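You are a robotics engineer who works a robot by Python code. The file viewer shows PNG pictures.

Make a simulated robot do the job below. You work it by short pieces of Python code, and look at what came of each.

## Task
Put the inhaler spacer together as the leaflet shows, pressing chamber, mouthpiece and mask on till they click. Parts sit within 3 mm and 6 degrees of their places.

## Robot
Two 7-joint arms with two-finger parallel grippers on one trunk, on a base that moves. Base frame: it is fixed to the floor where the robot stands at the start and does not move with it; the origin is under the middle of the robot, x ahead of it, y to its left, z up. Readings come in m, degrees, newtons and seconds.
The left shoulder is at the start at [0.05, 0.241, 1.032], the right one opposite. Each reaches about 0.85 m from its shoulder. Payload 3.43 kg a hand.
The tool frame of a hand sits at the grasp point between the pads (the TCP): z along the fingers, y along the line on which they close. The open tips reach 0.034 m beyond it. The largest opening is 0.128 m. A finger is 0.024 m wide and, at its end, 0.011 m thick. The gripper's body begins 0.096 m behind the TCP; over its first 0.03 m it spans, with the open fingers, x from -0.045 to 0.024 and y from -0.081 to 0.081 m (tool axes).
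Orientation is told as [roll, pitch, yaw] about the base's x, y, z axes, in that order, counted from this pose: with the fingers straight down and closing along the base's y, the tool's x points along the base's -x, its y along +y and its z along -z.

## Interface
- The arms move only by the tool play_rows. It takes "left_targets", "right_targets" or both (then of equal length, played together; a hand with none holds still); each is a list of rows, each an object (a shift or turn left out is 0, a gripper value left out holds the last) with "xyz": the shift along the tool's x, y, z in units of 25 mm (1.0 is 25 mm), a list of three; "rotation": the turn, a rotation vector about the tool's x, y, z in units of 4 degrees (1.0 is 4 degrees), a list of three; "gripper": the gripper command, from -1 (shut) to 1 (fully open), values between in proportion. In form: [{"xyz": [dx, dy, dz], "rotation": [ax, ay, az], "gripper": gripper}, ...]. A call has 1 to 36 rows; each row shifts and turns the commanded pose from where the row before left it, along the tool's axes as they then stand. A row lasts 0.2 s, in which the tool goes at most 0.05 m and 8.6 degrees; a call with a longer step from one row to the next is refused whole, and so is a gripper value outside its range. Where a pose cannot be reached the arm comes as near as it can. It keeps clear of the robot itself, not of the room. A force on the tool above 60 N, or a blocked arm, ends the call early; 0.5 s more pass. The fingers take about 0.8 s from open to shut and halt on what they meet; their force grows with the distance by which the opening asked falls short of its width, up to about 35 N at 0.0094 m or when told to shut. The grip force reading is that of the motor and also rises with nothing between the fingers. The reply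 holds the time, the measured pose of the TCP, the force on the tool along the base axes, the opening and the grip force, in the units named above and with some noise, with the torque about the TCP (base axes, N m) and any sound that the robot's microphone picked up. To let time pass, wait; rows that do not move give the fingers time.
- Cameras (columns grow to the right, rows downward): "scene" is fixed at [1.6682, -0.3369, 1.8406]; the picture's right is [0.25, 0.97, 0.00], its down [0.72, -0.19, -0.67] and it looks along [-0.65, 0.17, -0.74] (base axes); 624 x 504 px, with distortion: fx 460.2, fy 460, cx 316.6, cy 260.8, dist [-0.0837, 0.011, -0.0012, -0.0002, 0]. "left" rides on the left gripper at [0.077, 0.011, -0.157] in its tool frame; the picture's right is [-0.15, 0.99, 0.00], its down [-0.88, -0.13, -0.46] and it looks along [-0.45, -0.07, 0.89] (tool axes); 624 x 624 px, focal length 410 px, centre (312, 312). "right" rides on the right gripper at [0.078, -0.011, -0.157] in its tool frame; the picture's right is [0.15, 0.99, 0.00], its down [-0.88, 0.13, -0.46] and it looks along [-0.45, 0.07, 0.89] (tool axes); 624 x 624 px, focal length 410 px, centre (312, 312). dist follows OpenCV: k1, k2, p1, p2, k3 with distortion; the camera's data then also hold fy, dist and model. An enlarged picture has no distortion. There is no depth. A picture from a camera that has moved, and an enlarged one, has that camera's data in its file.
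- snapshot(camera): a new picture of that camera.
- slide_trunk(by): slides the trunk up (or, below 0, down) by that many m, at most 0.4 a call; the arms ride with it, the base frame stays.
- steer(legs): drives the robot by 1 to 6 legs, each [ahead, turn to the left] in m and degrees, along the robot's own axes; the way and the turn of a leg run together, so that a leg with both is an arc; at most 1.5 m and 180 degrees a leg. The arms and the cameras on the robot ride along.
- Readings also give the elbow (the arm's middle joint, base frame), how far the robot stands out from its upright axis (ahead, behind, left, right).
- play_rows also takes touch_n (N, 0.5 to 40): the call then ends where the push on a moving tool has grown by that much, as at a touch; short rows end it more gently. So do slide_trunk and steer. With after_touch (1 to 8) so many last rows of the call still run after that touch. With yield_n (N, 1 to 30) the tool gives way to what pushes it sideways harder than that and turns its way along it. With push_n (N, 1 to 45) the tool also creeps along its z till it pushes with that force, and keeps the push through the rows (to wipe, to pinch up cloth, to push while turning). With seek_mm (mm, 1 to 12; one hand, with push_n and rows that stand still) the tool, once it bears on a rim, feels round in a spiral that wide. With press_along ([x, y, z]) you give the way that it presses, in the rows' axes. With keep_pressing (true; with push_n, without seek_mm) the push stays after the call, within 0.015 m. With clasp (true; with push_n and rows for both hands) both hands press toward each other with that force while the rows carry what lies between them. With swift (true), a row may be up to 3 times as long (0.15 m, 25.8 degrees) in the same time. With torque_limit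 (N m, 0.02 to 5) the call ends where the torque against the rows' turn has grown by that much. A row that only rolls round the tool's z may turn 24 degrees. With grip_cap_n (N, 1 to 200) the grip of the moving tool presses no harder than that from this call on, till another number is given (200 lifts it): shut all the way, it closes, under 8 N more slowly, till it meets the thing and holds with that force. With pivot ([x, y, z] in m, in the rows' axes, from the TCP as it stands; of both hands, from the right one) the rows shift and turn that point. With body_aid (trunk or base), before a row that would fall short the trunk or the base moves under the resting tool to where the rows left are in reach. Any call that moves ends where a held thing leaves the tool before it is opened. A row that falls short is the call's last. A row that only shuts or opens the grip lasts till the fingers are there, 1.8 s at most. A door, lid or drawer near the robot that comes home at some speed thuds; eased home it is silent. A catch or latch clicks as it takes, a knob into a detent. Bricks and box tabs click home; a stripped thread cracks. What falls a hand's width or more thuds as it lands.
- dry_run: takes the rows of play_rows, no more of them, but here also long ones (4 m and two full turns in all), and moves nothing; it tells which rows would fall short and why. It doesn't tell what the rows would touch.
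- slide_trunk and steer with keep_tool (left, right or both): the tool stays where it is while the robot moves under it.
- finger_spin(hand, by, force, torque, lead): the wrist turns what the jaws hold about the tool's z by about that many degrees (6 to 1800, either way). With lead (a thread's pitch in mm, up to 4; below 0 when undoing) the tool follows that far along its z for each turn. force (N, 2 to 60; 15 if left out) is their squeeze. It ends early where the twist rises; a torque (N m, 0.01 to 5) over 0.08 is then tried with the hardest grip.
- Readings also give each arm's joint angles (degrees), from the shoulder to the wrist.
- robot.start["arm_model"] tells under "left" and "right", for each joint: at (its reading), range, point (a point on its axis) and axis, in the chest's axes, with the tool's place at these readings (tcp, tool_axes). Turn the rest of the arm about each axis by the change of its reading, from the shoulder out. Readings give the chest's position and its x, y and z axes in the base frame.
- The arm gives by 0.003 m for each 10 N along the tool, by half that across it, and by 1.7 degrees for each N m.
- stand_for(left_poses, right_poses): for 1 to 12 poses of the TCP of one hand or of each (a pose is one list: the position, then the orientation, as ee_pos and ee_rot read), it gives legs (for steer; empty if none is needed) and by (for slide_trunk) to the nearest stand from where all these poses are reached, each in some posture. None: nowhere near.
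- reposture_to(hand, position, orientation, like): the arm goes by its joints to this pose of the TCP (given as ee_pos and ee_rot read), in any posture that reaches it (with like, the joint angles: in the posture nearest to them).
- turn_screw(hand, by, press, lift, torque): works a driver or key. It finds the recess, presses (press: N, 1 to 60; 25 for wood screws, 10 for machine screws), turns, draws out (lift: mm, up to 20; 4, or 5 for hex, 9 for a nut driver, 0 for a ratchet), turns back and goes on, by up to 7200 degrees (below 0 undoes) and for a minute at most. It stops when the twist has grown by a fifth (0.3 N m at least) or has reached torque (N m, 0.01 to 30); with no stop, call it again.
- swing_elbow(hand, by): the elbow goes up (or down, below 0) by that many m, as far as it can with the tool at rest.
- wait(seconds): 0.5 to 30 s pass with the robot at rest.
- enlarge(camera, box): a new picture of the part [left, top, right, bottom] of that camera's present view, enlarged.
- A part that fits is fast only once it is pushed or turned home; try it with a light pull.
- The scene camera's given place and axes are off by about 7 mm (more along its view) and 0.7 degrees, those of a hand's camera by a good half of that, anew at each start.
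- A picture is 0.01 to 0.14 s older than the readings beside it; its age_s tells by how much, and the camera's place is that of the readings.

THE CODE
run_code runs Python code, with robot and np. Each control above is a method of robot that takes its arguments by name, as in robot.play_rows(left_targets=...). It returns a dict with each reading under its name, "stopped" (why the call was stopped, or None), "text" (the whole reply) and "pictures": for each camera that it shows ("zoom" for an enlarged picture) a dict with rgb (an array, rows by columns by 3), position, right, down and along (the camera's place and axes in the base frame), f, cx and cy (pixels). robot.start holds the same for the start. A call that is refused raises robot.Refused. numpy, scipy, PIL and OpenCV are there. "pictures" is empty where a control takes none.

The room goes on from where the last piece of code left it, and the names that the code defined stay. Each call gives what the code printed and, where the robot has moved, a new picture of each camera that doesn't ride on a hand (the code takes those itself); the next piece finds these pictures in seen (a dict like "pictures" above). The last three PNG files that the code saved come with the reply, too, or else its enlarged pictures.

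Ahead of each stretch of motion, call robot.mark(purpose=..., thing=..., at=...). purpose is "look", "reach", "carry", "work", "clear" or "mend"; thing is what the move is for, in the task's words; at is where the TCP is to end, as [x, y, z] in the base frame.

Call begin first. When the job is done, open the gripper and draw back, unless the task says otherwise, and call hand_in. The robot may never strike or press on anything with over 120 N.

Request:
begin()

```text
The code runs in /workdir/runs/start0.
time_s: 0.0
left_ee_pos: [0.4428, 0.2494, 1.2081]
left_ee_rot: [0.0, 0.0, -0.1]
left_contact_force: [-0.3, -0.2, -0.3]
left_moment: [0.02, -0.02, 0.0]
left_grip_width: 0.1281
left_grip_force: 0.1
left_joint angles: [156.3, 15.6, -144.9, 49.8, -28.6, 115.2, -163.9]
left_elbow: [0.1875, 0.3113, 1.3026]
right_ee_pos: [0.4314, -0.0898, 1.1173]
right_ee_rot: [0.0, -0.1, 0.0]
right_contact_force: [-0.6, 0.8, -0.3]
right_moment: [-0.02, 0.02, 0.0]
right_grip_width: 0.1278
right_grip_force: 0.0
right_joint angles: [127.4, 17.8, -85.4, 70.8, -59.2, 115.2, -118.5]
right_elbow: [0.2869, -0.3161, 1.218]
trunk travel left (down, up): [-0.203, 0.198]
robot x, y, heading: [0.0001, 0.0009, 0.3]
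stands out: [0.488, 0.28, 0.382, 0.382]
chest position: [-0.0006, 0.0004, 1.0319]
chest axes: [[1.0, 0.0, 0.0], [0.0, 1.0, 0.0], [0.0, 0.0, 1.0]]
at 0 s; pictures: scene
```

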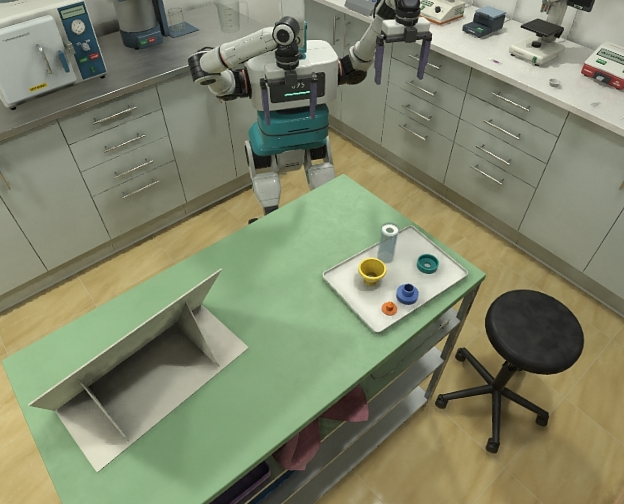

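```python
import numpy as np, cv2
from PIL import Image
print(robot.start.keys())
print(robot.start['arm_model'])
def save(p,name):
    Image.fromarray(np.asarray(p['rgb']).astype(np.uint8)).save(name)
z=robot.enlarge(camera='scene',box=[320,205,470,345]); 
print(z['text']); zp=z['pictures']['zoom']; print({k:v for k,v in zp.items() if k!='rgb'}, zp['rgb'].shape)
save(zp,'z1.png')
l=robot.snapshot(camera='left'); r=robot.snapshot(camera='right')
save(l['pictures']['left'],'l.png'); save(r['pictures']['right'],'r.png')
print({k:v for k,v in l['pictures']['left'].items() if k!='rgb'})
print({k:v for k,v in r['pictures']['right'].items() if k!='rgb'})
```

```text
dict_keys(['stopped', 'text', 'time_s', 'left_ee_pos', 'left_ee_rot', 'left_contact_force', 'left_moment', 'left_grip_width', 'left_grip_force', 'left_joint angles', 'left_elbow', 'right_ee_pos', 'right_ee_rot', 'right_contact_force', 'right_moment', 'right_grip_width', 'right_grip_force', 'right_joint angles', 'right_elbow', 'trunk travel left (down, up)', 'robot x, y, heading', 'stands out', 'chest position', 'chest axes', 'pictures', 'arm_model'])
{'left': {'at': [156.3, 15.63, -144.85, 49.84, -28.6, 115.16, -163.91], 'range': [[-66.0, 170.0], [-23.0, 147.0], [-147.0, 147.0], [2.0, 144.0], [-164.0, 164.0], [-115.0, 115.0], [-172.0, 172.0]], 'point': [[0.05, 0.1767, 0.0], [0.05, 0.2411, 0.0], [0.086, 0.2662, 0.082], [0.1862, 0.3136, 0.2696], [0.2651, 0.3008, 0.3264], [0.4425, 0.2499, 0.4133], [0.4426, 0.2498, 0.3583]], 'axis': [[0.0, -1.0, 0.0], [-0.9157, 0.0, 0.4019], [-0.3871, -0.2694, -0.8818], [0.4386, 0.7874, -0.4331], [-0.8695, 0.2499, -0.4261], [0.2763, 0.9611, -0.0001], [-0.001, 0.0004, 1.0]], 'slides': [False, False, False, False, False, False, False], 'tcp': [0.4427, 0.2498, 0.1773], 'tool_axes': [[-1.0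, -0.0009, -0.001], [-0.0009, 1.0, -0.0004], [0.001, -0.0004, -1.0]]}, 'right': {'at': [127.37, 17.84, -85.4, 70.8, -59.18, 115.16, -118.5], 'range': [[-66.0, 170.0], [-23.0, 147.0], [-147.0, 147.0], [2.0, 144.0], [-164.0, 164.0], [-115.0, 115.0], [-172.0, 172.0]], 'point': [[0.05, -0.1768, 0.0], [0.05, -0.2412, 0.0], [0.1204, -0.2696, 0.0537], [0.2884, -0.3172, 0.1841], [0.3429, -0.2528, 0.2342], [0.431, -0.0906, 0.3209], [0.431, -0.0906, 0.2659]], 'axis': [[0.0, -1.0, 0.0], [0.6069, 0.0, -0.7948], [0.7565, -0.3064, 0.5777], [-0.6245, -0.0764, 0.7773], [0.432, 0.7953, 0.4253], [-0.8787, 0.4773, 0.0], [0.0001, 0.0001, -1.0]], 'slides': [False, False, False, False, False, False, False], 'tcp': [0.431, -0.0906, 0.0849], 'tool_axes': [[-1.0, 0.0002, -0.0001], [0.0002, 1.0, 0.0001], [0.0001, 0.0001, -1.0]]}}
3.55 times; it has an f, cx and cy of its own
{'position': array([ 1.6682, -0.3369,  1.8406]), 'right': array([0.2501, 0.9682, 0.    ]), 'down': array([ 0.7181, -0.1855, -0.6708]), 'along': array([-0.6494,  0.1678, -0.7417]), 'f': 1633.1, 'cx': 30.2, 'cy': 200.0, 'age_s': 0.035} (503, 624, 3)
{'position': array([0.3646, 0.2608, 1.3656]), 'right': array([ 0.1465,  0.9892, -0.002 ]), 'down': array([ 0.8811, -0.1295,  0.4548]), 'along': array([ 0.4496, -0.0685, -0.8906]), 'f': 410.1, 'cx': 312.0, 'cy': 312.0, 'age_s': 0.037}
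{'position': array([ 0.3552, -0.1031,  1.2737]), 'right': array([-1.454e-01,  9.893e-01,  6.000e-04]), 'down': array([0.8809, 0.1292, 0.4552]), 'along': array([ 0.4503,  0.0668, -0.8904]), 'f': 410.1, 'cx': 312.0, 'cy': 312.0, 'age_s': 0.043}
at 0 s; pictures: z1.png, l.png, r.png
```

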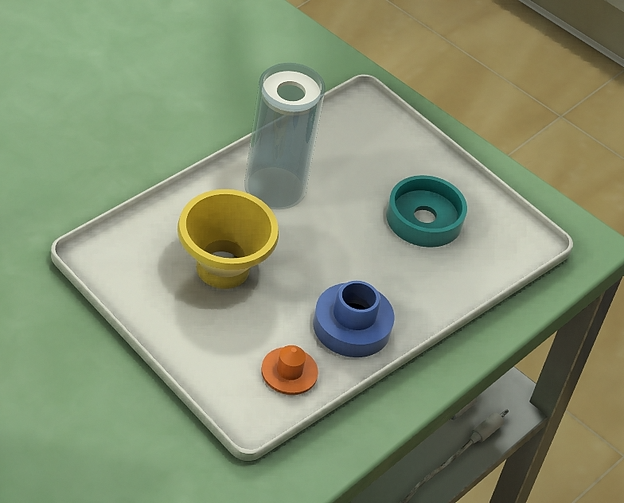

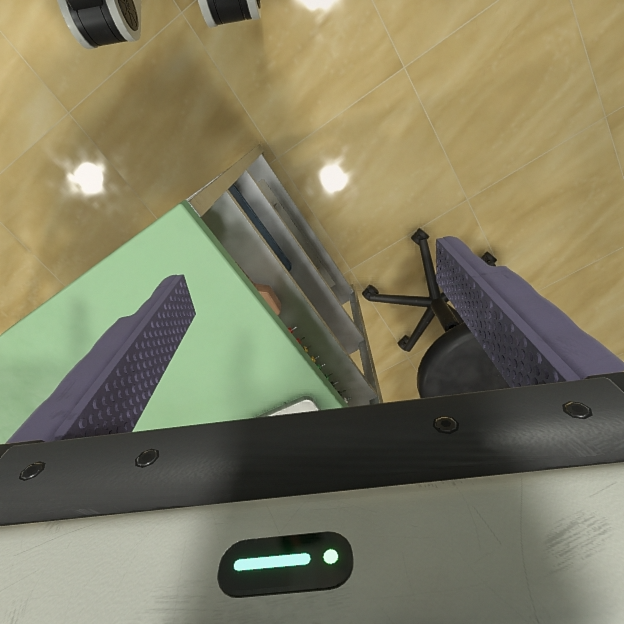

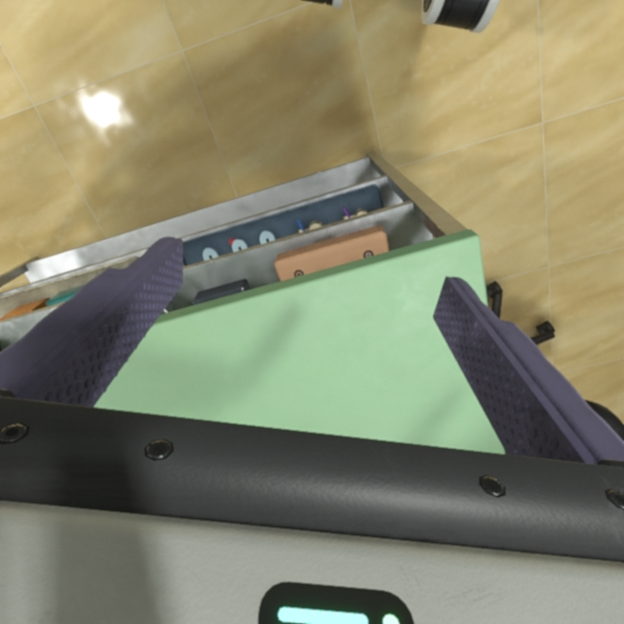

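```python
from scipy.spatial.transform import Rotation as Rot
L0=l['pictures']['left']; R0=r['pictures']['right']
S0=robot.start['pictures']['scene']; print({k:v for k,v in S0.items() if k!='rgb'})
def ray(p,u,v):
    if 'dist' in p:
        K=np.array([[p['f'],0,p['cx']],[0,p.get('fy',p['f']),p['cy']],[0,0,1.]])
        x,y=cv2.undistortPoints(np.array([[[u,v]]],float),K,np.array(p['dist'],float)).ravel()
    else:
        x=(u-p['cx'])/p['f']; y=(v-p['cy'])/p['f']
    d=np.array(p['along'])+x*np.array(p['right'])+y*np.array(p['down'])
    return np.array(p['position'],float), d/np.linalg.norm(d)
def tri(rs):
    A=np.zeros((3,3));b=np.zeros(3)
    for o,d in rs:
        M=np.eye(3)-np.outer(d,d);A+=M;b+=M@o
    x=np.linalg.solve(A,b)
    return x,[np.linalg.norm(np.cross(x-o,d)) for o,d in rs]
def onz(p,u,v,z):
    o,d=ray(p,u,v); return o+d*(z-o[2])/d[2]
def proj(p,X):
    X=np.asarray(X,float)-np.array(p['position']); 
    w=X@np.array(p['along']); x=X@np.array(p['right'])/w; y=X@np.array(p['down'])/w
    if 'dist' in p:
        k1,k2,p1,p2,k3=p['dist']; r2=x*x+y*y; s=1+k1*r2+k2*r2*r2
        x,y=x*s+2*p1*x*y+p2*(r2+2*x*x), y*s+p1*(r2+2*y*y)+2*p2*x*y
    return np.stack([p['cx']+p['f']*x,p['cy']+p.get('fy',p['f'])*y],-1)
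print(tri([ray(S0,345,175),ray(L0,186,200),ray(R0,474,232)]))
z=robot.enlarge(camera='scene',box=[10,250,270,480]); save(z['pictures']['zoom'],'z2.png'); Z2=z['pictures']['zoom']
Image.fromarray(S0['rgb']).resize((1248,1008),Image.LANCZOS).save('s.png')
```

```text
{'position': array([ 1.6682, -0.3369,  1.8406]), 'right': array([0.2501, 0.9682, 0.    ]), 'down': array([ 0.7181, -0.1855, -0.6708]), 'along': array([-0.6494,  0.1678, -0.7417]), 'f': 460.2, 'cx': 316.6, 'cy': 260.8, 'fy': 460.0, 'dist': array([-0.0837,  0.011 , -0.0012, -0.0002,  0.    ]), 'model': 'radial', 'age_s': 0.035}
(array([0.44692985, 0.08461741, 0.85574938]), [np.float64(0.005233088012536214), np.float64(0.006408400981847774), np.float64(0.004016438901489541)])
at 0 s; pictures: z2.png, s.png
```

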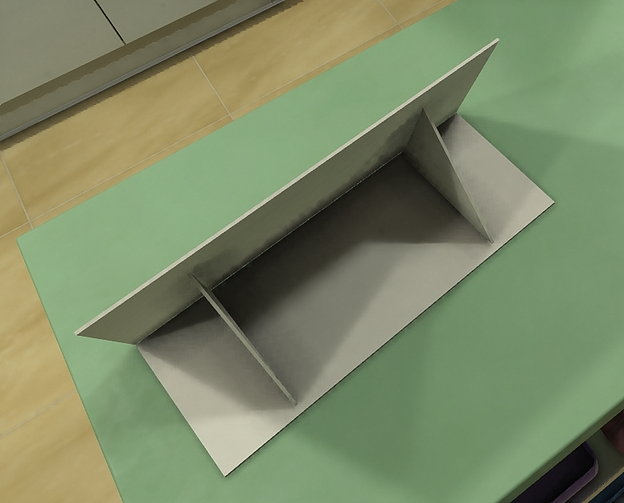

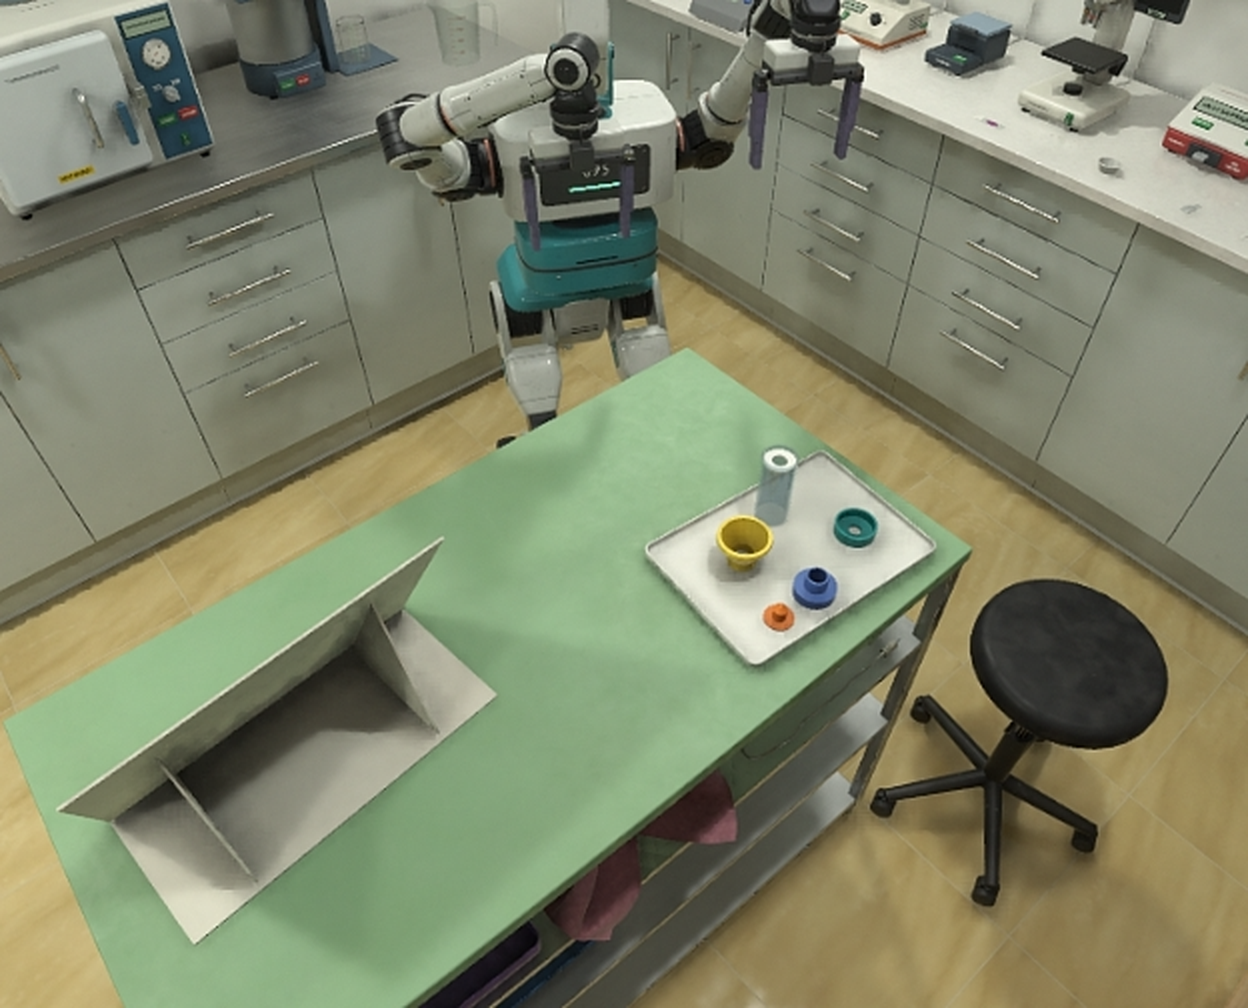

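```python
np.set_printoptions(precision=4,suppress=True)
Z1=zp
zt=0.855
for n,(u,v) in dict(c1=(345,175),c2=(485.5,274.5),c3=(3,361),e=(208,502)).items(): print(n,onz(S0,u,v,zt))
for n,(u,v) in dict(b1=(458,114),b2=(554,202),b3=(225,476),b4=(137,345)).items(): print(n,onz(Z2,u,v,zt))
for zz in (1.0,1.05,1.1): print(zz,onz(Z2,498,40,zz),onz(Z2,76,333,zz))
for n,(u,v) in dict(t1=(365,75),t2=(575,243),t3=(247,460),t4=(50,247)).items(): print(n,onz(Z1,u,v,zt+.012))
for n,(u,v) in dict(chamber=(275,187),teal=(426,220),mask=(224,268),blue=(353,328),orange=(290,371)).items(): print(n,onz(Z1,u,v,zt+.004))
for i,b in enumerate([[352,212,422,292],[368,270,432,330],[395,238,455,288]]):
    z=robot.enlarge(camera='scene',box=b); print(z['text']); save(z['pictures']['zoom'],f'z{i+3}.png')
```

```text
c1 [0.4396 0.0828 0.855 ]
c2 [0.9765 0.3379 0.855 ]
c3 [ 0.9375 -0.9584  0.855 ]
e [ 1.3808 -0.4866  0.855 ]
b1 [ 0.883  -0.4497  0.855 ]
b2 [ 1.0436 -0.3499  0.855 ]
b3 [ 1.2696 -0.7089  0.855 ]
b4 [ 1.1071 -0.8098  0.855 ]
1.0 [ 0.9013 -0.3781  1.    ] [ 1.1634 -0.7962  1.    ]
1.05 [ 0.9469 -0.3757  1.05  ] [ 1.1934 -0.7689  1.05  ]
1.1 [ 0.9925 -0.3732  1.1   ] [ 1.2234 -0.7415  1.1   ]
t1 [0.7472 0.1997 0.867 ]
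t2 [0.9668 0.2861 0.867 ]
t3 [ 1.0923 -0.0308  0.867 ]
t4 [ 0.8677 -0.114   0.867 ]
chamber [0.8449 0.0822 0.859 ]
teal [0.909  0.1869 0.859 ]
mask [0.9159 0.0138 0.859 ]
blue [0.9963 0.089  0.859 ]
orange [1.0221 0.0287 0.859 ]
6.26 times; it has an f, cx and cy of its own
8.31 times; it has an f, cx and cy of its own
9.98 times; it has an f, cx and cy of its own
at 0 s; pictures: z3.png, z4.png, z5.png
```

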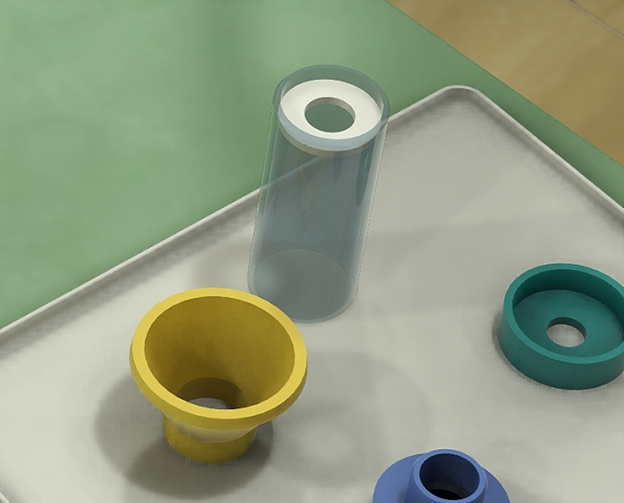

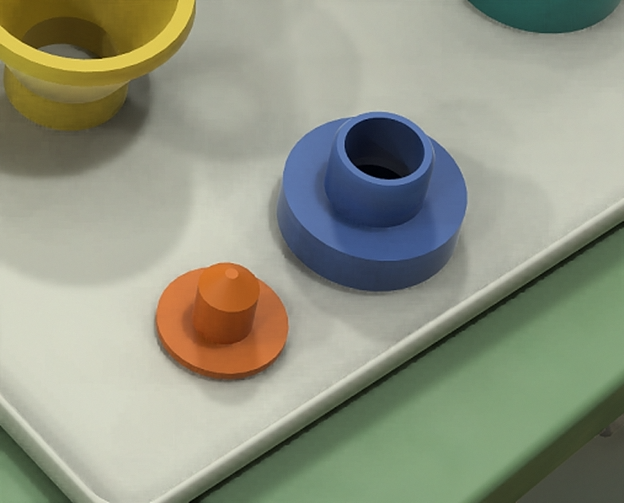

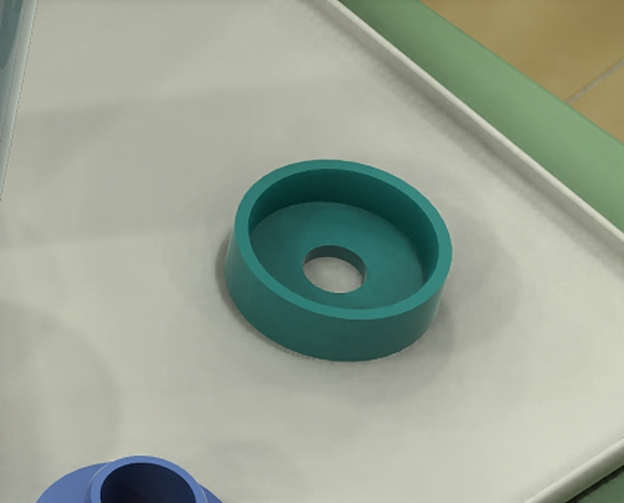

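```python
c1=np.array([0.4396,0.0828]); U=np.array([0.9765-0.4396,0.3379-0.0828]); U/=np.linalg.norm(U); V=np.array([-U[1],U[0]])
print(np.degrees(np.arctan2(U[1],U[0])))
def uv(p): return np.array([(p[:2]-c1)@U,(p[:2]-c1)@V])
for n,(u,v,z) in dict(w1=(460,359,0),w2=(441,406,0),w3=(492,451,0),w4=(543,424,0),hub=(497,387,.08),seat=(535,329,.5),seat2=(535,329,.6),cab1=(328,122,0),cab2=(480,218,0),cab3=(623,323,0),cab4=(0,322,0),cab5=(120,247,0),cab6=(245,182,0),leg=(428,400,0)).items():
    p=onz(S0,u,v,z); print(n,p,uv(p))
print(uv(np.zeros(3)))
P=[[0.845,0.082,0.95,0,0,0],[0.909,0.187,1.05,0,0,0],[0.916,0.014,0.9,0,0,0],[0.996,0.089,0.9,0,0,0],[1.022,0.029,0.9,0,0,0]]
print(robot.stand_for(left_poses=P))
print(robot.stand_for(right_poses=P))
z=robot.enlarge(camera='scene',box=[180,0,460,240]); save(z['pictures']['zoom'],'z6.png')
```

```text
25.4140303982447
w1 [0.8068 0.5623 0.    ] [0.5374 0.2755]
w2 [0.9943 0.3828 0.    ] [0.6298 0.0329]
w3 [1.2283 0.5025 0.    ] [0.8925 0.0407]
w4 [1.1864 0.766  0.    ] [0.9677 0.2966]
hub [1.0091 0.616  0.08  ] [0.7432 0.2372]
seat [1.0022 0.6313 0.5   ] [0.7436 0.254 ]
seat2 [1.0519 0.5591 0.6   ] [0.7574 0.1675]
cab1 [-1.2787  0.5127  0.    ] [-1.3675  1.1257]
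cab2 [-0.0323  1.1084  0.    ] [0.0139 1.1289]
cab3 [0.8445 1.4518 0.    ] [0.9532 1.0628]
cab4 [ 0.0624 -1.5555 -0.    ] [-1.0438 -1.3179]
cab5 [-0.3208 -0.9659 -0.    ] [-1.1369 -0.6209]
cab6 [-0.7177 -0.1945 -0.    ] [-1.1643  0.2462]
leg [0.9542 0.34   0.    ] [0.5751 0.0115]
[-0.4326  0.1139]
{'stopped': None, 'text': 'legs: [[0.0, 45.0], [0.6364, 0.0], [0.0, -135.0]]\nby: 0.0', 'legs': [[0.0, 45.0], [0.6364, 0.0], [0.0, -135.0]], 'by': 0.0, 'pictures': {}}
{'stopped': None, 'text': 'legs: [[0.0, 45.0], [0.6364, 0.0], [0.0, -15.0]]\nby: 0.0', 'legs': [[0.0, 45.0], [0.6364, 0.0], [0.0, -15.0]], 'by': 0.0, 'pictures': {}}
at 0 s; pictures: scene, z6.png
```

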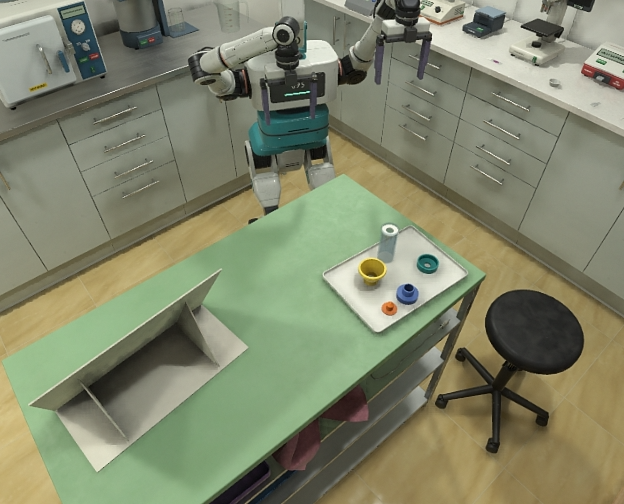

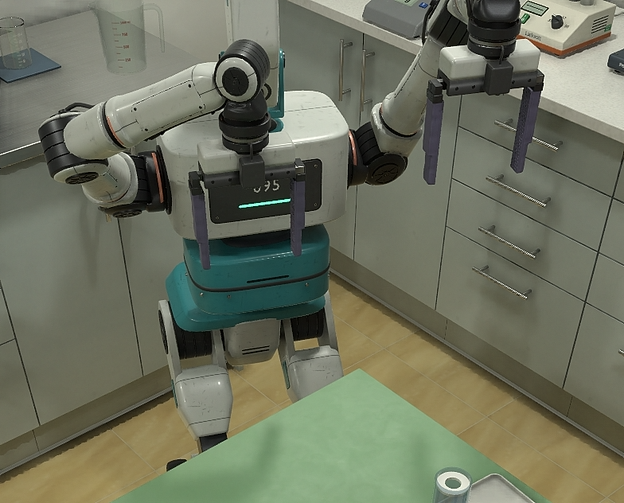

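```python
from scipy.spatial.transform import Slerp
from scipy.interpolate import CubicSpline
RT0=np.diag([-1.,1,-1])
def Rm(rpy): return Rot.from_euler('xyz',rpy,degrees=True).as_matrix()@RT0
def rpy(R): return Rot.from_matrix(R@RT0.T).as_euler('xyz',degrees=True)
st=dict(robot.start)
def upd(r):
    for k,v in r.items():
        if k not in('pictures','text'): st[k]=v
    return r
def pose(h): return np.array(st[h+'_ee_pos'],float), Rm(st[h+'_ee_rot'])
def rows_from(poses,p0,R0,grips=None):
    rows=[];p,R=p0,R0
    for i,(q,Q) in enumerate(poses):
        row={'xyz':list(map(float,R.T@(q-p)/0.025)),'rotation':list(map(float,np.degrees(Rot.from_matrix(R.T@Q).as_rotvec())/4))}
        if grips is not None and grips[i] is not None: row['gripper']=float(grips[i])
        rows.append(row);p,R=q,Q
    return rows
def gcmd(w): return float(np.clip(w/0.128*2-1,-1,1))
def path(p0,R0,wps,vmax=0.035,wmax=6.5,blend=0.03,nmin=3):
    # polyline with rounded corners, eased at both ends
    P=[np.array(p0,float)]+[np.array(w[0],float) for w in wps]; Rs=[R0]+[w[1] for w in wps]
    c=[0]
    for i in range(len(P)-1):
        a=np.degrees(np.linalg.norm(Rot.from_matrix(Rs[i].T@Rs[i+1]).as_rotvec()))
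        c.append(c[-1]+max(np.linalg.norm(P[i+1]-P[i])/vmax,a/wmax,1e-3))
    c=np.array(c); sl=Slerp(c,Rot.from_matrix(Rs)); P=np.array(P)
    lin=lambda s: np.array([np.interp(s,c,P[:,k]) for k in range(3)])
    def pos(s):
        for i in range(1,len(c)-1):
            b=min(blend/vmax,(c[i]-c[i-1])/2,(c[i+1]-c[i])/2)
            if abs(s-c[i])<b:
                t=(s-c[i]+b)/(2*b); return (1-t)**2*lin(c[i]-b)+2*t*(1-t)*P[i]+t*t*lin(c[i]+b)
        return lin(s)
    n=max(nmin,int(np.ceil(c[-1]))+2)
    w=np.minimum(np.minimum(np.arange(1,n+1),np.arange(n,0,-1))/3,1); s=np.cumsum(w)/w.sum()*c[-1]; s[-1]=c[-1]
    return [(pos(x),sl(min(x,c[-1])).as_matrix()) for x in s]
def brief(r,h):
    print('stopped:',r['stopped'],'t',r.get('time_s'))
    print({k:r[k] for k in r if k.startswith(h+'_') or 'sound' in k})
def move(h,wps,grip=None,dry=False,start=None,vmax=0.035,wmax=6.5,blend=0.03,nmin=3,**kw):
    p0,R0=start if start is not None else pose(h)
    ps=path(p0,R0,wps,vmax,wmax,blend,nmin)
    g=None if grip is None else [gcmd(grip)]*len(ps)
    rows=rows_from(ps,p0,R0,g)
    if dry:
        r=robot.dry_run(**{h+'_targets':rows}); print(len(rows),r['text']); return r
    r=upd(robot.play_rows(**{h+'_targets':rows},**kw)); brief(r,h); return r
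CAM={'left':np.array([0.077,0.011,-0.157]),'right':np.array([0.078,-0.011,-0.157])}
def campic(h,p,R):
    P0=L0 if h=='left' else R0; Rs=Rm(robot.start[h+'_ee_rot'])
    T=R@Rs.T
    return dict(position=p+R@CAM[h],right=T@P0['right'],down=T@P0['down'],along=T@P0['along'],f=410.1,cx=312,cy=312)
leaf=np.array([[0.883,-0.45,.855],[1.107,-0.81,.855],[0.9,-0.378,1.0],[1.163,-0.796,1.0]])
pl=np.array([0.50,-0.46,1.12]); Rl=Rm([0,-42,-18])
print(Rl[:,2]); c=campic('right',pl,Rl); print(c['position'],proj(c,leaf))
move('right',[(pl,Rl)],dry=True)
```

```text
[ 0.6364 -0.2068 -0.7431]
[ 0.3416 -0.4201  1.1845] [[386.7615 243.2982]
 [223.8986 300.8548]
 [437.2576 340.1549]
 [228.438  372.1472]]
13 every row is in reach
at 0 s; pictures: scene
```

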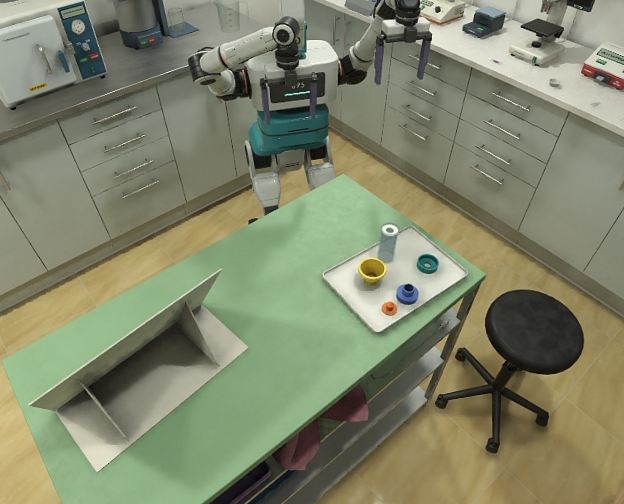

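```python
pl=np.array([0.52,-0.50,1.13]); Rl=Rm([0,-54,-13])
c=campic('right',pl,Rl); print(c['position'],proj(c,leaf))
d=move('right',[(pl,Rl)],dry=True)
if 'every row is in reach' in d['text']:
    robot.mark(purpose='look',thing='leaflet',at=list(pl))
    move('right',[(pl,Rl)])
    RL=robot.snapshot(camera='right')['pictures']['right']; save(RL,'r.png')
    q=proj(RL,leaf); b=[int(q[:,0].min()-15),int(q[:,1].min()-30),int(q[:,0].max()+15),int(q[:,1].max()+45)]
    z=robot.enlarge(camera='right',box=b); print(b,z['text']); Image.fromarray(z['pictures']['zoom']['rgb']).rotate(180).save('leaf.png')
```

```text
[ 0.3491 -0.4718  1.1592] [[407.0188 165.6688]
 [218.3794 216.6278]
 [452.1952 274.4325]
 [223.653  292.1026]]
14 every row is in reach
stopped: None t 3.2
{'right_ee_pos': [0.5196, -0.5004, 1.1291], 'right_ee_rot': [0.1, -53.6, -12.9], 'right_contact_force': [0.5, 0.4, -0.1], 'right_moment': [0.04, 0.0, 0.01], 'right_grip_width': 0.1278, 'right_grip_force': 0.0, 'right_joint angles': [138.0, 78.4, -99.6, 98.4, -103.0, 79.7, -149.7], 'right_elbow': [0.1066, -0.5427, 1.091]}
[202, 137, 467, 338] 2.35 times; it has an f, cx and cy of its own
at 3 s; pictures: scene, r.png, leaf.png
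```

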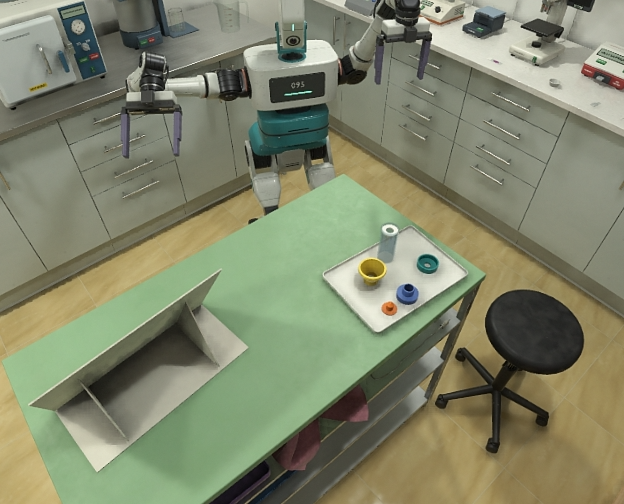

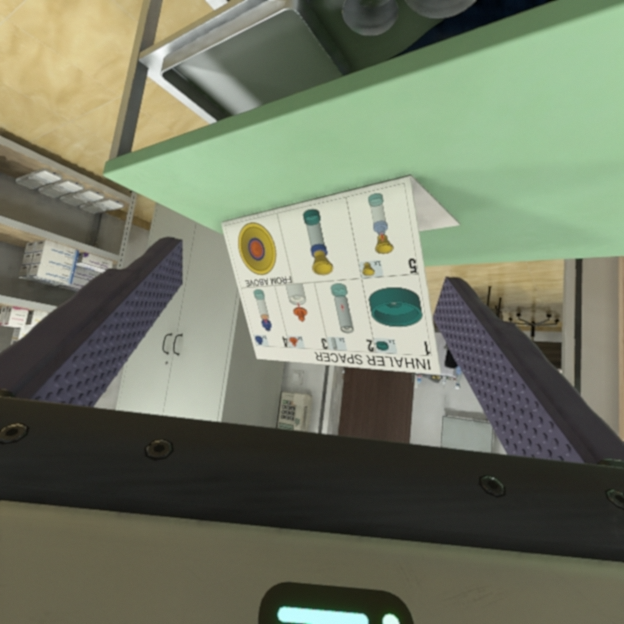

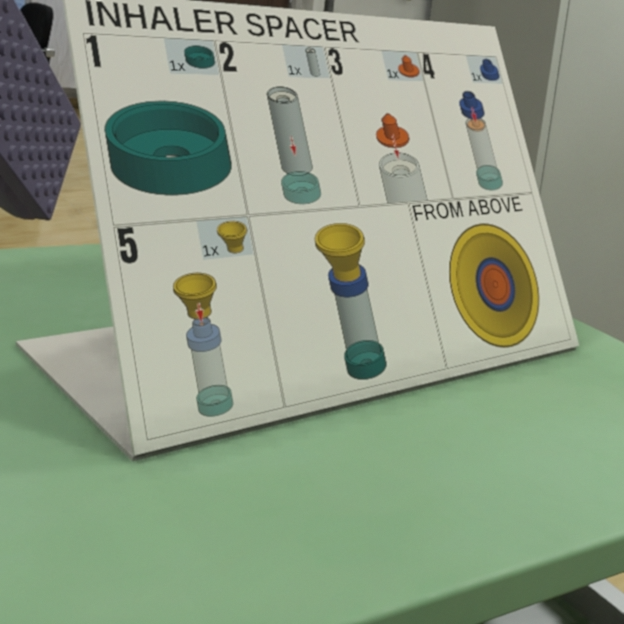

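```python
for i,b in enumerate([[310,275,385,350],[240,278,325,352],[290,185,410,285]]):
    z=robot.enlarge(camera='right',box=b); Image.fromarray(z['pictures']['zoom']['rgb']).rotate(180).resize((936,936),Image.LANCZOS).save(f'leaf{i}.png')
```

```text
at 3 s; pictures: leaf0.png, leaf1.png, leaf2.png
```

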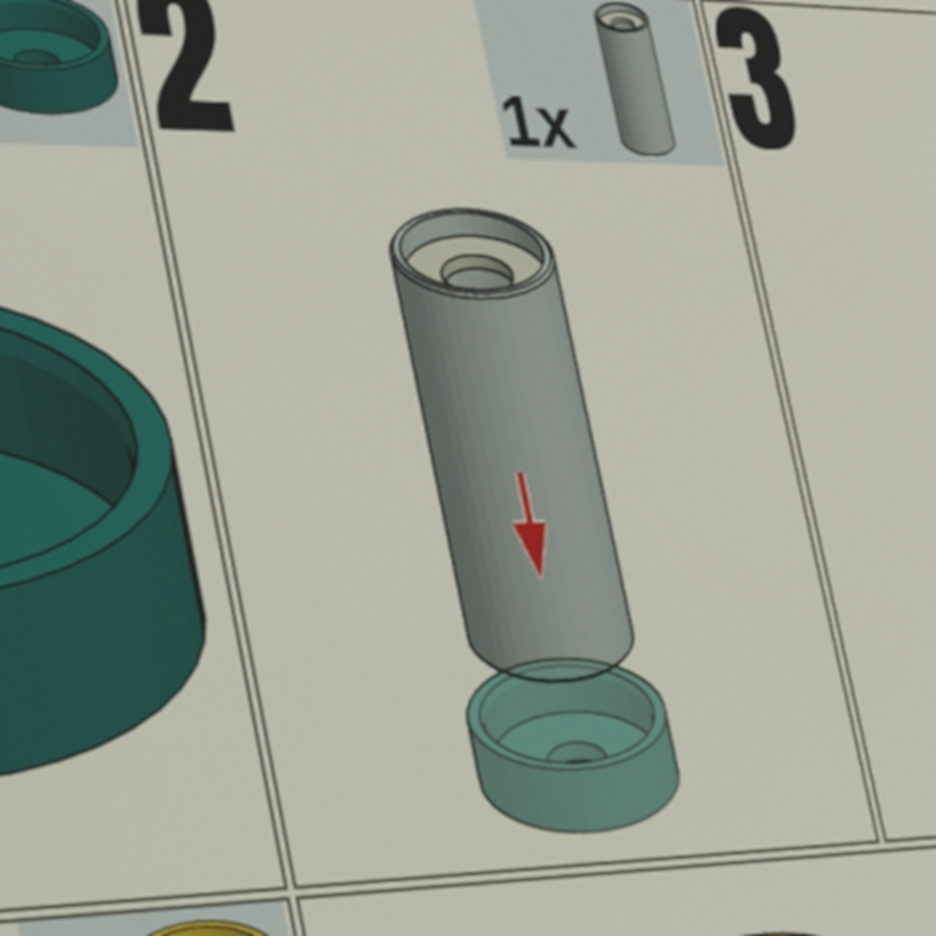

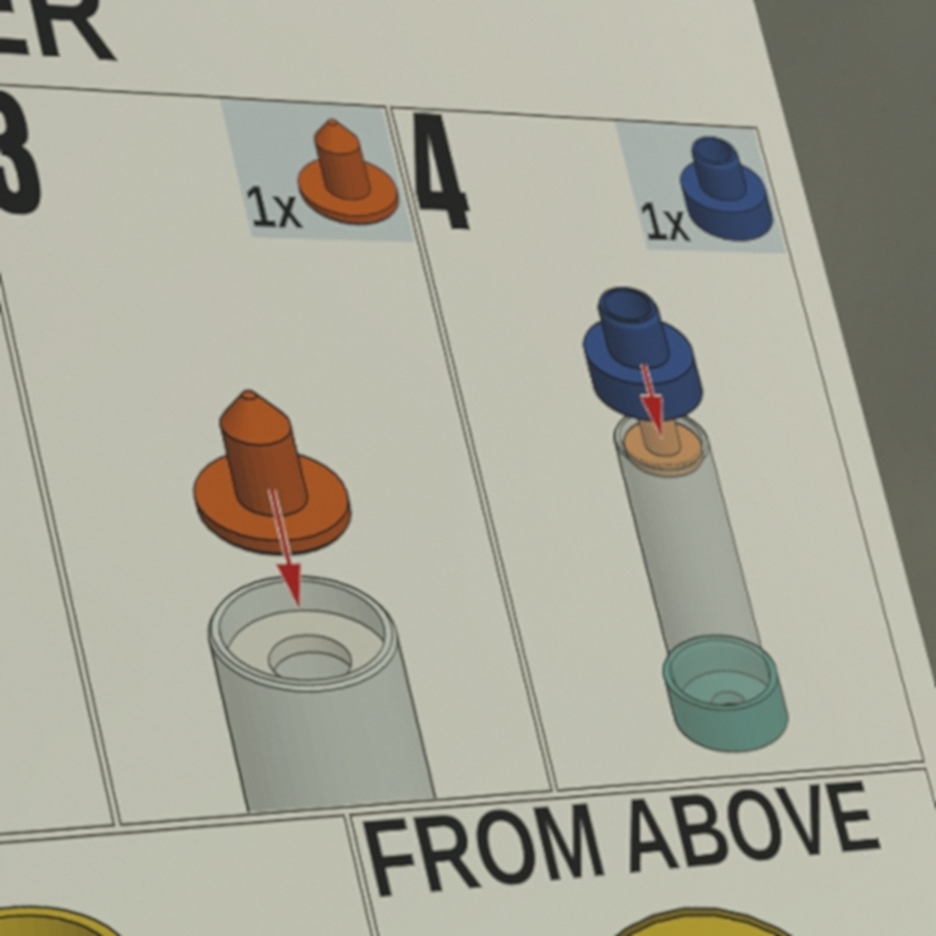

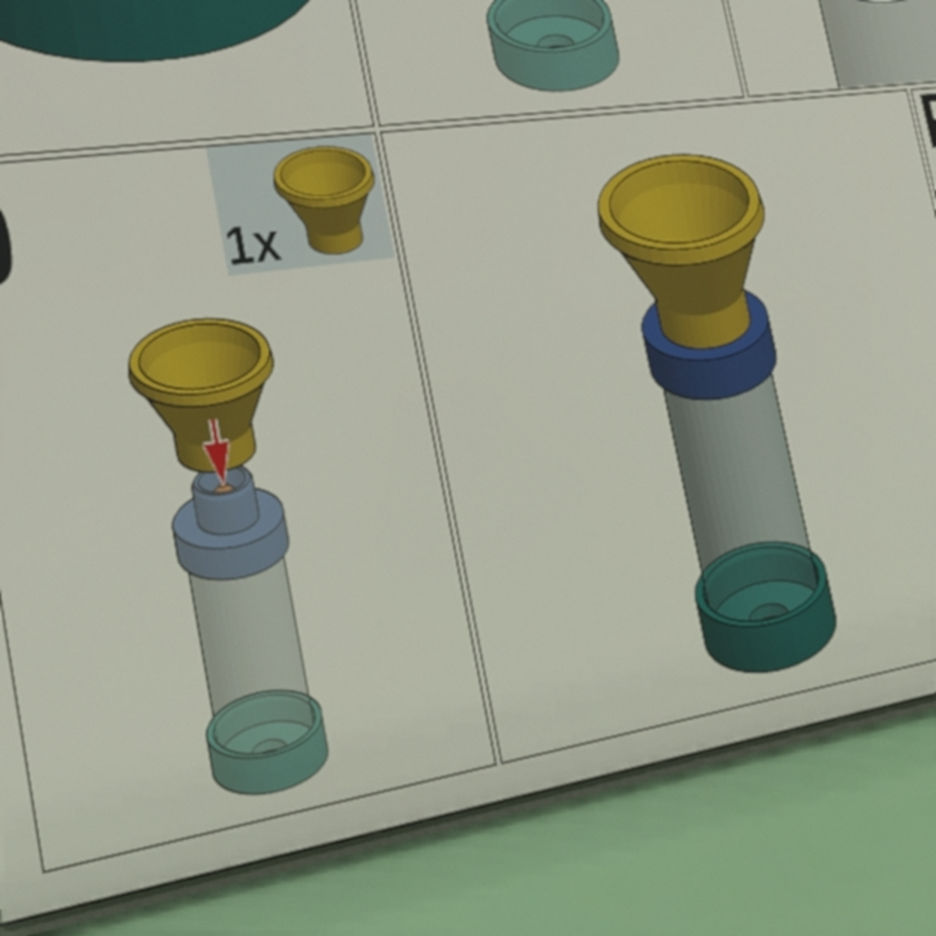

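```python
for p,u,v in [(L0,72,40),(L0,138,30),(L0,205,22),(L0,260,15),(R0,425,20),(R0,492,22),(R0,305,0)]: print(onz(p,u,v,0.06))
from scipy.optimize import least_squares
AM=robot.start['arm_model']
def fk(h,q):
    m=AM[h]; R=np.eye(3); t=np.zeros(3); pts=[]
    for i in range(7):
        a=np.array(m['axis'][i]); a/=np.linalg.norm(a); p=np.array(m['point'][i]); pts.append(R@p+t)
        Ri=Rot.from_rotvec(a*np.radians(q[i]-m['at'][i])).as_matrix()
        t=t+R@(p-Ri@p); R=R@Ri
    return R@np.array(m['tcp'])+t, R@np.array(m['tool_axes']).T, pts
def ik(h,p,R,q0):
    rg=np.array(AM[h]['range'])
    def f(q):
        a,B,_=fk(h,q); return np.r_[(a-p)*1000,np.degrees(Rot.from_matrix(B.T@R).as_rotvec())*3,(q-q0)*0.003]
    s=least_squares(f,np.clip(q0,rg[:,0]+1,rg[:,1]-1),bounds=(rg[:,0],rg[:,1])); return s.x,np.abs(s.fun[:6]).max()
goal=c1+0.14*U+0.37*V; hd=13.; print(goal)
Rb=Rot.from_euler('z',hd,degrees=True).as_matrix()
for zc in (1.13,1.2):
  print(zc)
  for p in [[0.845,0.082,0.95],[0.845,0.082,1.08],[0.909,0.187,0.96],[0.909,0.187,1.12],[0.916,0.014,0.9],[0.996,0.089,0.9],[1.022,0.029,0.9],[1.022,0.029,1.05]]:
    q,e=ik('right',Rb.T@(np.array(p)-np.r_[goal,zc]),Rb.T@Rm([0,0,-35]),np.array([100,50,-90,70,-80,90,-120.]))
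    print(p,q.round(0),round(e,2))
```

```text
[ 0.1229 -0.3547  0.06  ]
[ 0.1274 -0.1726  0.06  ]
[0.1365 0.0076 0.06  ]
[0.1429 0.1536 0.06  ]
[0.1383 0.1442 0.06  ]
[0.1184 0.3071 0.06  ]
[ 0.1418 -0.1506  0.06  ]
[0.4073 0.4771]
1.13
[0.845, 0.082, 0.95] [ 100.   94.  -89.  111.  -87.  100. -115.] 0.0
[0.845, 0.082, 1.08] [ 170.   81. -142.  101.  -75.  115. -114.] 0.96
[0.909, 0.187, 0.96] [ 102.   73.  -92.  103.  -84.   98. -101.] 0.0
[0.909, 0.187, 1.12] [ 127.   63.  -98.   89.  -73.  115. -103.] 0.0
[0.916, 0.014, 0.9] [  96.   86.  -95.   87.  -90.   91. -131.] 0.0
[0.996, 0.089, 0.9] [  95.   68.  -96.   73.  -88.   89. -126.] 0.0
[1.022, 0.029, 0.9] [  94.   64.  -96.   55.  -87.   89. -141.] 0.0
[1.022, 0.029, 1.05] [ 112.   57.  -96.   44.  -91.  107. -145.] 0.0
1.2
[0.845, 0.082, 0.95] [  94.   95.  -96.  112.  -91.   88. -115.] 0.0
[0.845, 0.082, 1.08] [ 106.   91.  -84.  107.  -83.  111. -114.] 0.0
[0.909, 0.187, 0.96] [  95.   74.  -96.  105.  -89.   88. -101.] 0.0
[0.909, 0.187, 1.12] [ 111.   68.  -88.   97.  -79.  110. -101.] 0.0
[0.916, 0.014, 0.9] [  89.   85. -100.   85.  -89.   79. -132.] 0.0
[0.996, 0.089, 0.9] [  88.   67.  -99.   72.  -87.   79. -127.] 0.0
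[1.022, 0.029, 0.9] [  86.   63.  -97.   54.  -85.   80. -141.] 0.0
[1.022, 0.029, 1.05] [ 104.   62.  -95.   52.  -89.   99. -142.] 0.0
at 3 s; pictures: none, as the robot has not moved
```

```python
goal=c1+0.20*U+0.42*V; hd=15.4
x0,y0,h0=st['robot x, y, heading']; d=goal-np.array([x0,y0]); az=np.degrees(np.arctan2(d[1],d[0])); half=az-hd
Ln=np.linalg.norm(d)*np.radians(half)/np.sin(np.radians(half))
legs=[[0,float(az+half-h0)],[float(Ln),float(-2*half)]]; print(goal,legs,st['trunk travel left (down, up)'])
p,_=pose('right'); at=Rot.from_euler('z',hd,degrees=True).apply(p)+np.r_[goal,0.17]
robot.mark(purpose='reach',thing='chamber',at=list(map(float,at)))
r=upd(robot.slide_trunk(by=0.17)); print(r['stopped'])
r=upd(robot.steer(legs=legs)); print(r['text'])
save(robot.snapshot(camera='right')['pictures']['right'],'r.png')
```

```text
[0.44  0.548] [[0, 86.69613594895712], [0.7498526290695037, -71.59613594895711]] [-0.203, 0.198]
None
time_s: 13.7
left_ee_pos: [0.8666, 0.8242, 1.3794]
left_ee_rot: [0.0, 0.1, 9.6]
left_contact_force: [-0.6, 0.3, 0.2]
left_moment: [0.02, -0.01, -0.01]
left_grip_width: 0.1281
left_grip_force: 0.1
left_joint angles: [156.2, 15.8, -144.5, 49.9, -28.9, 115.2, -163.8]
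left_elbow: [0.6034, 0.8471, 1.4703]
right_ee_pos: [1.0668, 0.0972, 1.2984]
right_ee_rot: [0.0, -54.0, -3.4]
right_contact_force: [-0.9, -0.5, 0.1]
right_moment: [0.0, -0.04, -0.02]
right_grip_width: 0.1278
right_grip_force: 0.1
right_joint angles: [139.3, 78.5, -101.1, 98.9, -103.1, 79.2, -149.2]
right_elbow: [0.6651, -0.0116, 1.2609]
trunk travel left (down, up): [-0.373, 0.028]
robot x, y, heading: [0.4701, 0.5032, 9.8]
stands out: [0.57, 0.28, 0.383, 0.599]
chest position: [0.4715, 0.503, 1.2019]
chest axes: [[0.9861, 0.1659, -0.0003], [-0.1659, 0.9861, 0.0], [0.0003, 0.0, 1.0]]
cut short: leg 2
at 14 s; pictures: scene, r.png
```

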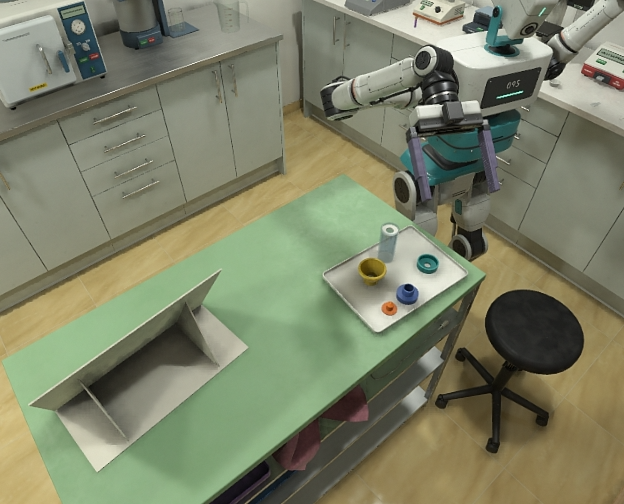

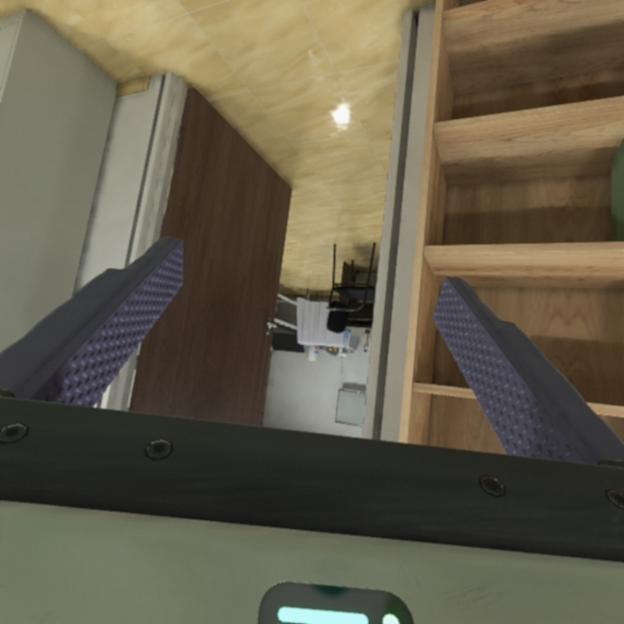

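```python
print({k:v for k,v in r.items() if k not in('text','pictures') and not k.startswith(('left','right'))})
print(uv(np.array(st['robot x, y, heading'])))
Z1b=robot.enlarge(camera='scene',box=[320,205,470,345])['pictures']['zoom']
Image.fromarray(np.hstack([Z1['rgb'],Z1b['rgb']])).save('cmp.png')
Image.fromarray(np.clip(np.abs(Z1['rgb'].astype(int)-Z1b['rgb'])*4,0,255).astype(np.uint8)).save('diff.png')
z=robot.enlarge(camera='scene',box=[360,140,530,300]); save(z['pictures']['zoom'],'z6.png')
```

```text
{'stopped': None, 'time_s': 13.7, 'trunk travel left (down, up)': [-0.373, 0.028], 'robot x, y, heading': [0.4701, 0.5032, 9.8], 'stands out': [0.57, 0.28, 0.383, 0.599], 'chest position': [0.4715, 0.503, 1.2019], 'chest axes': [[0.9861, 0.1659, -0.0003], [-0.1659, 0.9861, 0.0], [0.0003, 0.0, 1.0]], 'cut short': 'leg 2'}
[0.208  0.3666]
at 14 s; pictures: cmp.png, diff.png, z6.png
```

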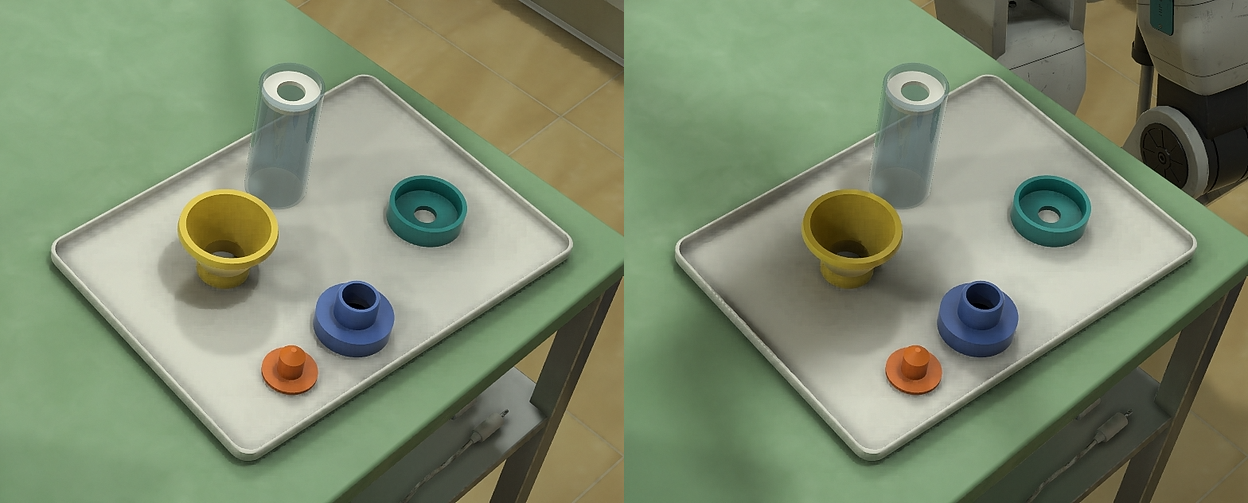

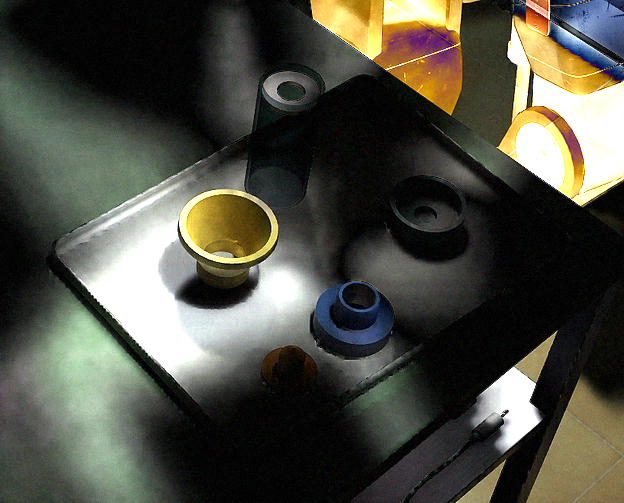

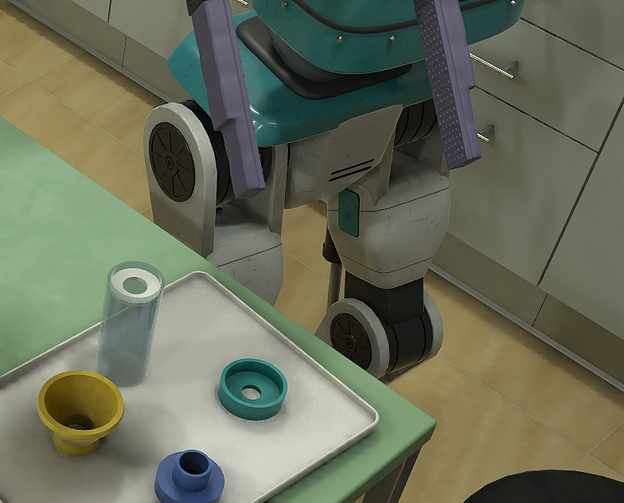

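```python
RG=Rm([0,0,-35])
# reach test of the whole job
p0,Ra=pose('right')
ps=[(np.array(p),RG) for p in [[0.86,0.083,1.12],[0.845,0.082,0.95],[0.909,0.187,1.0],[1.022,0.029,1.05],[1.022,0.029,0.895],[0.909,0.187,1.08],[0.996,0.089,0.89],[0.909,0.187,1.1],[0.916,0.014,0.9],[0.909,0.187,1.16]]]
print(robot.dry_run(right_targets=rows_from(ps,p0,Ra))['text'])
p1=np.array([0.862,0.083,1.12])
d=move('right',[(p1,RG)],dry=True)
if 'every row is in reach' in d['text']:
    robot.mark(purpose='reach',thing='chamber',at=list(p1))
    move('right',[(p1,RG)])
    s=robot.snapshot(camera='right'); print(s.keys()); A0=s['pictures']['right']; save(A0,'r.png')
```

```text
right hand would fall short: row 1, 2 (row 1: joint 1, 6 at its end (1 is at the shoulder); short by 0.032 m and 7.0 degrees; another posture of the arm reaches the last pose; with body_aid the robot looks for a place from which the rows are in reach)
12 right hand would fall short: row 10, 11, 12 (row 10: joint 1, 6 at its end (1 is at the shoulder); short by 0.004 m and 1.0 degrees; another posture of the arm reaches the last pose; with body_aid the robot looks for a place from which the rows are in reach)
at 14 s; pictures: scene
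```

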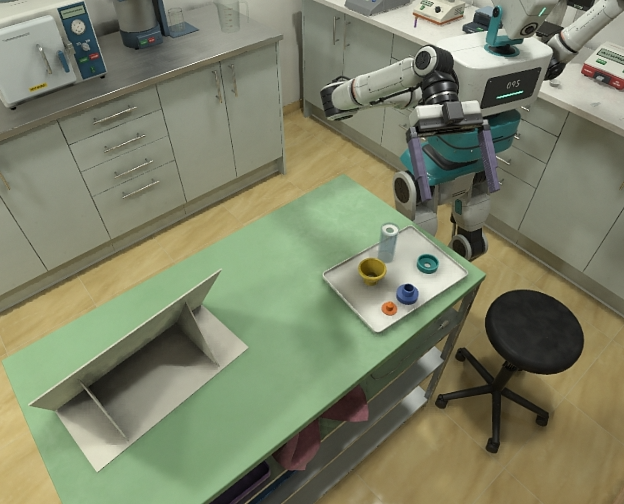

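```python
def dryseq(pts,R=None):
    p0,Ra=pose('right'); ps=[(np.array(p),RG if R is None else R) for p in pts]
    print(robot.dry_run(right_targets=rows_from(ps,p0,Ra))['text'])
rest=[[0.845,0.082,1.035],[0.845,0.082,0.95],[0.845,0.082,0.99],[0.909,0.187,0.99],[0.909,0.187,0.95],[0.909,0.187,1.04],[1.022,0.029,1.0],[1.022,0.029,0.895],[1.0,0.05,1.04],[0.909,0.187,1.05],[0.909,0.187,1.0],[0.909,0.187,1.06],[0.996,0.089,1.0],[0.996,0.089,0.89],[0.996,0.089,1.05],[0.909,0.187,1.07],[0.916,0.014,1.04],[0.916,0.014,0.9],[0.916,0.014,1.0],[0.909,0.187,1.11],[0.909,0.187,1.13]]
for first in ([0.90,0.08,1.12],[0.885,0.08,1.10],[0.87,0.08,1.08],[0.86,0.08,1.06]):
    print(first); dryseq([first]+rest); move('right',[(np.array(first),RG)],dry=True)
for zz in (0.96,0.97,0.98): print(onz(Z1,292,85,zz))
```

```text
[0.9, 0.08, 1.12]
every row is in reach
12 every row is in reach
[0.885, 0.08, 1.1]
every row is in reach
12 every row is in reach
[0.87, 0.08, 1.08]
every row is in reach
12 every row is in reach
[0.86, 0.08, 1.06]
every row is in reach
12 every row is in reach
[0.8315 0.0893 0.96  ]
[0.841  0.0844 0.97  ]
[0.8505 0.0796 0.98  ]
at 14 s; pictures: scene
```

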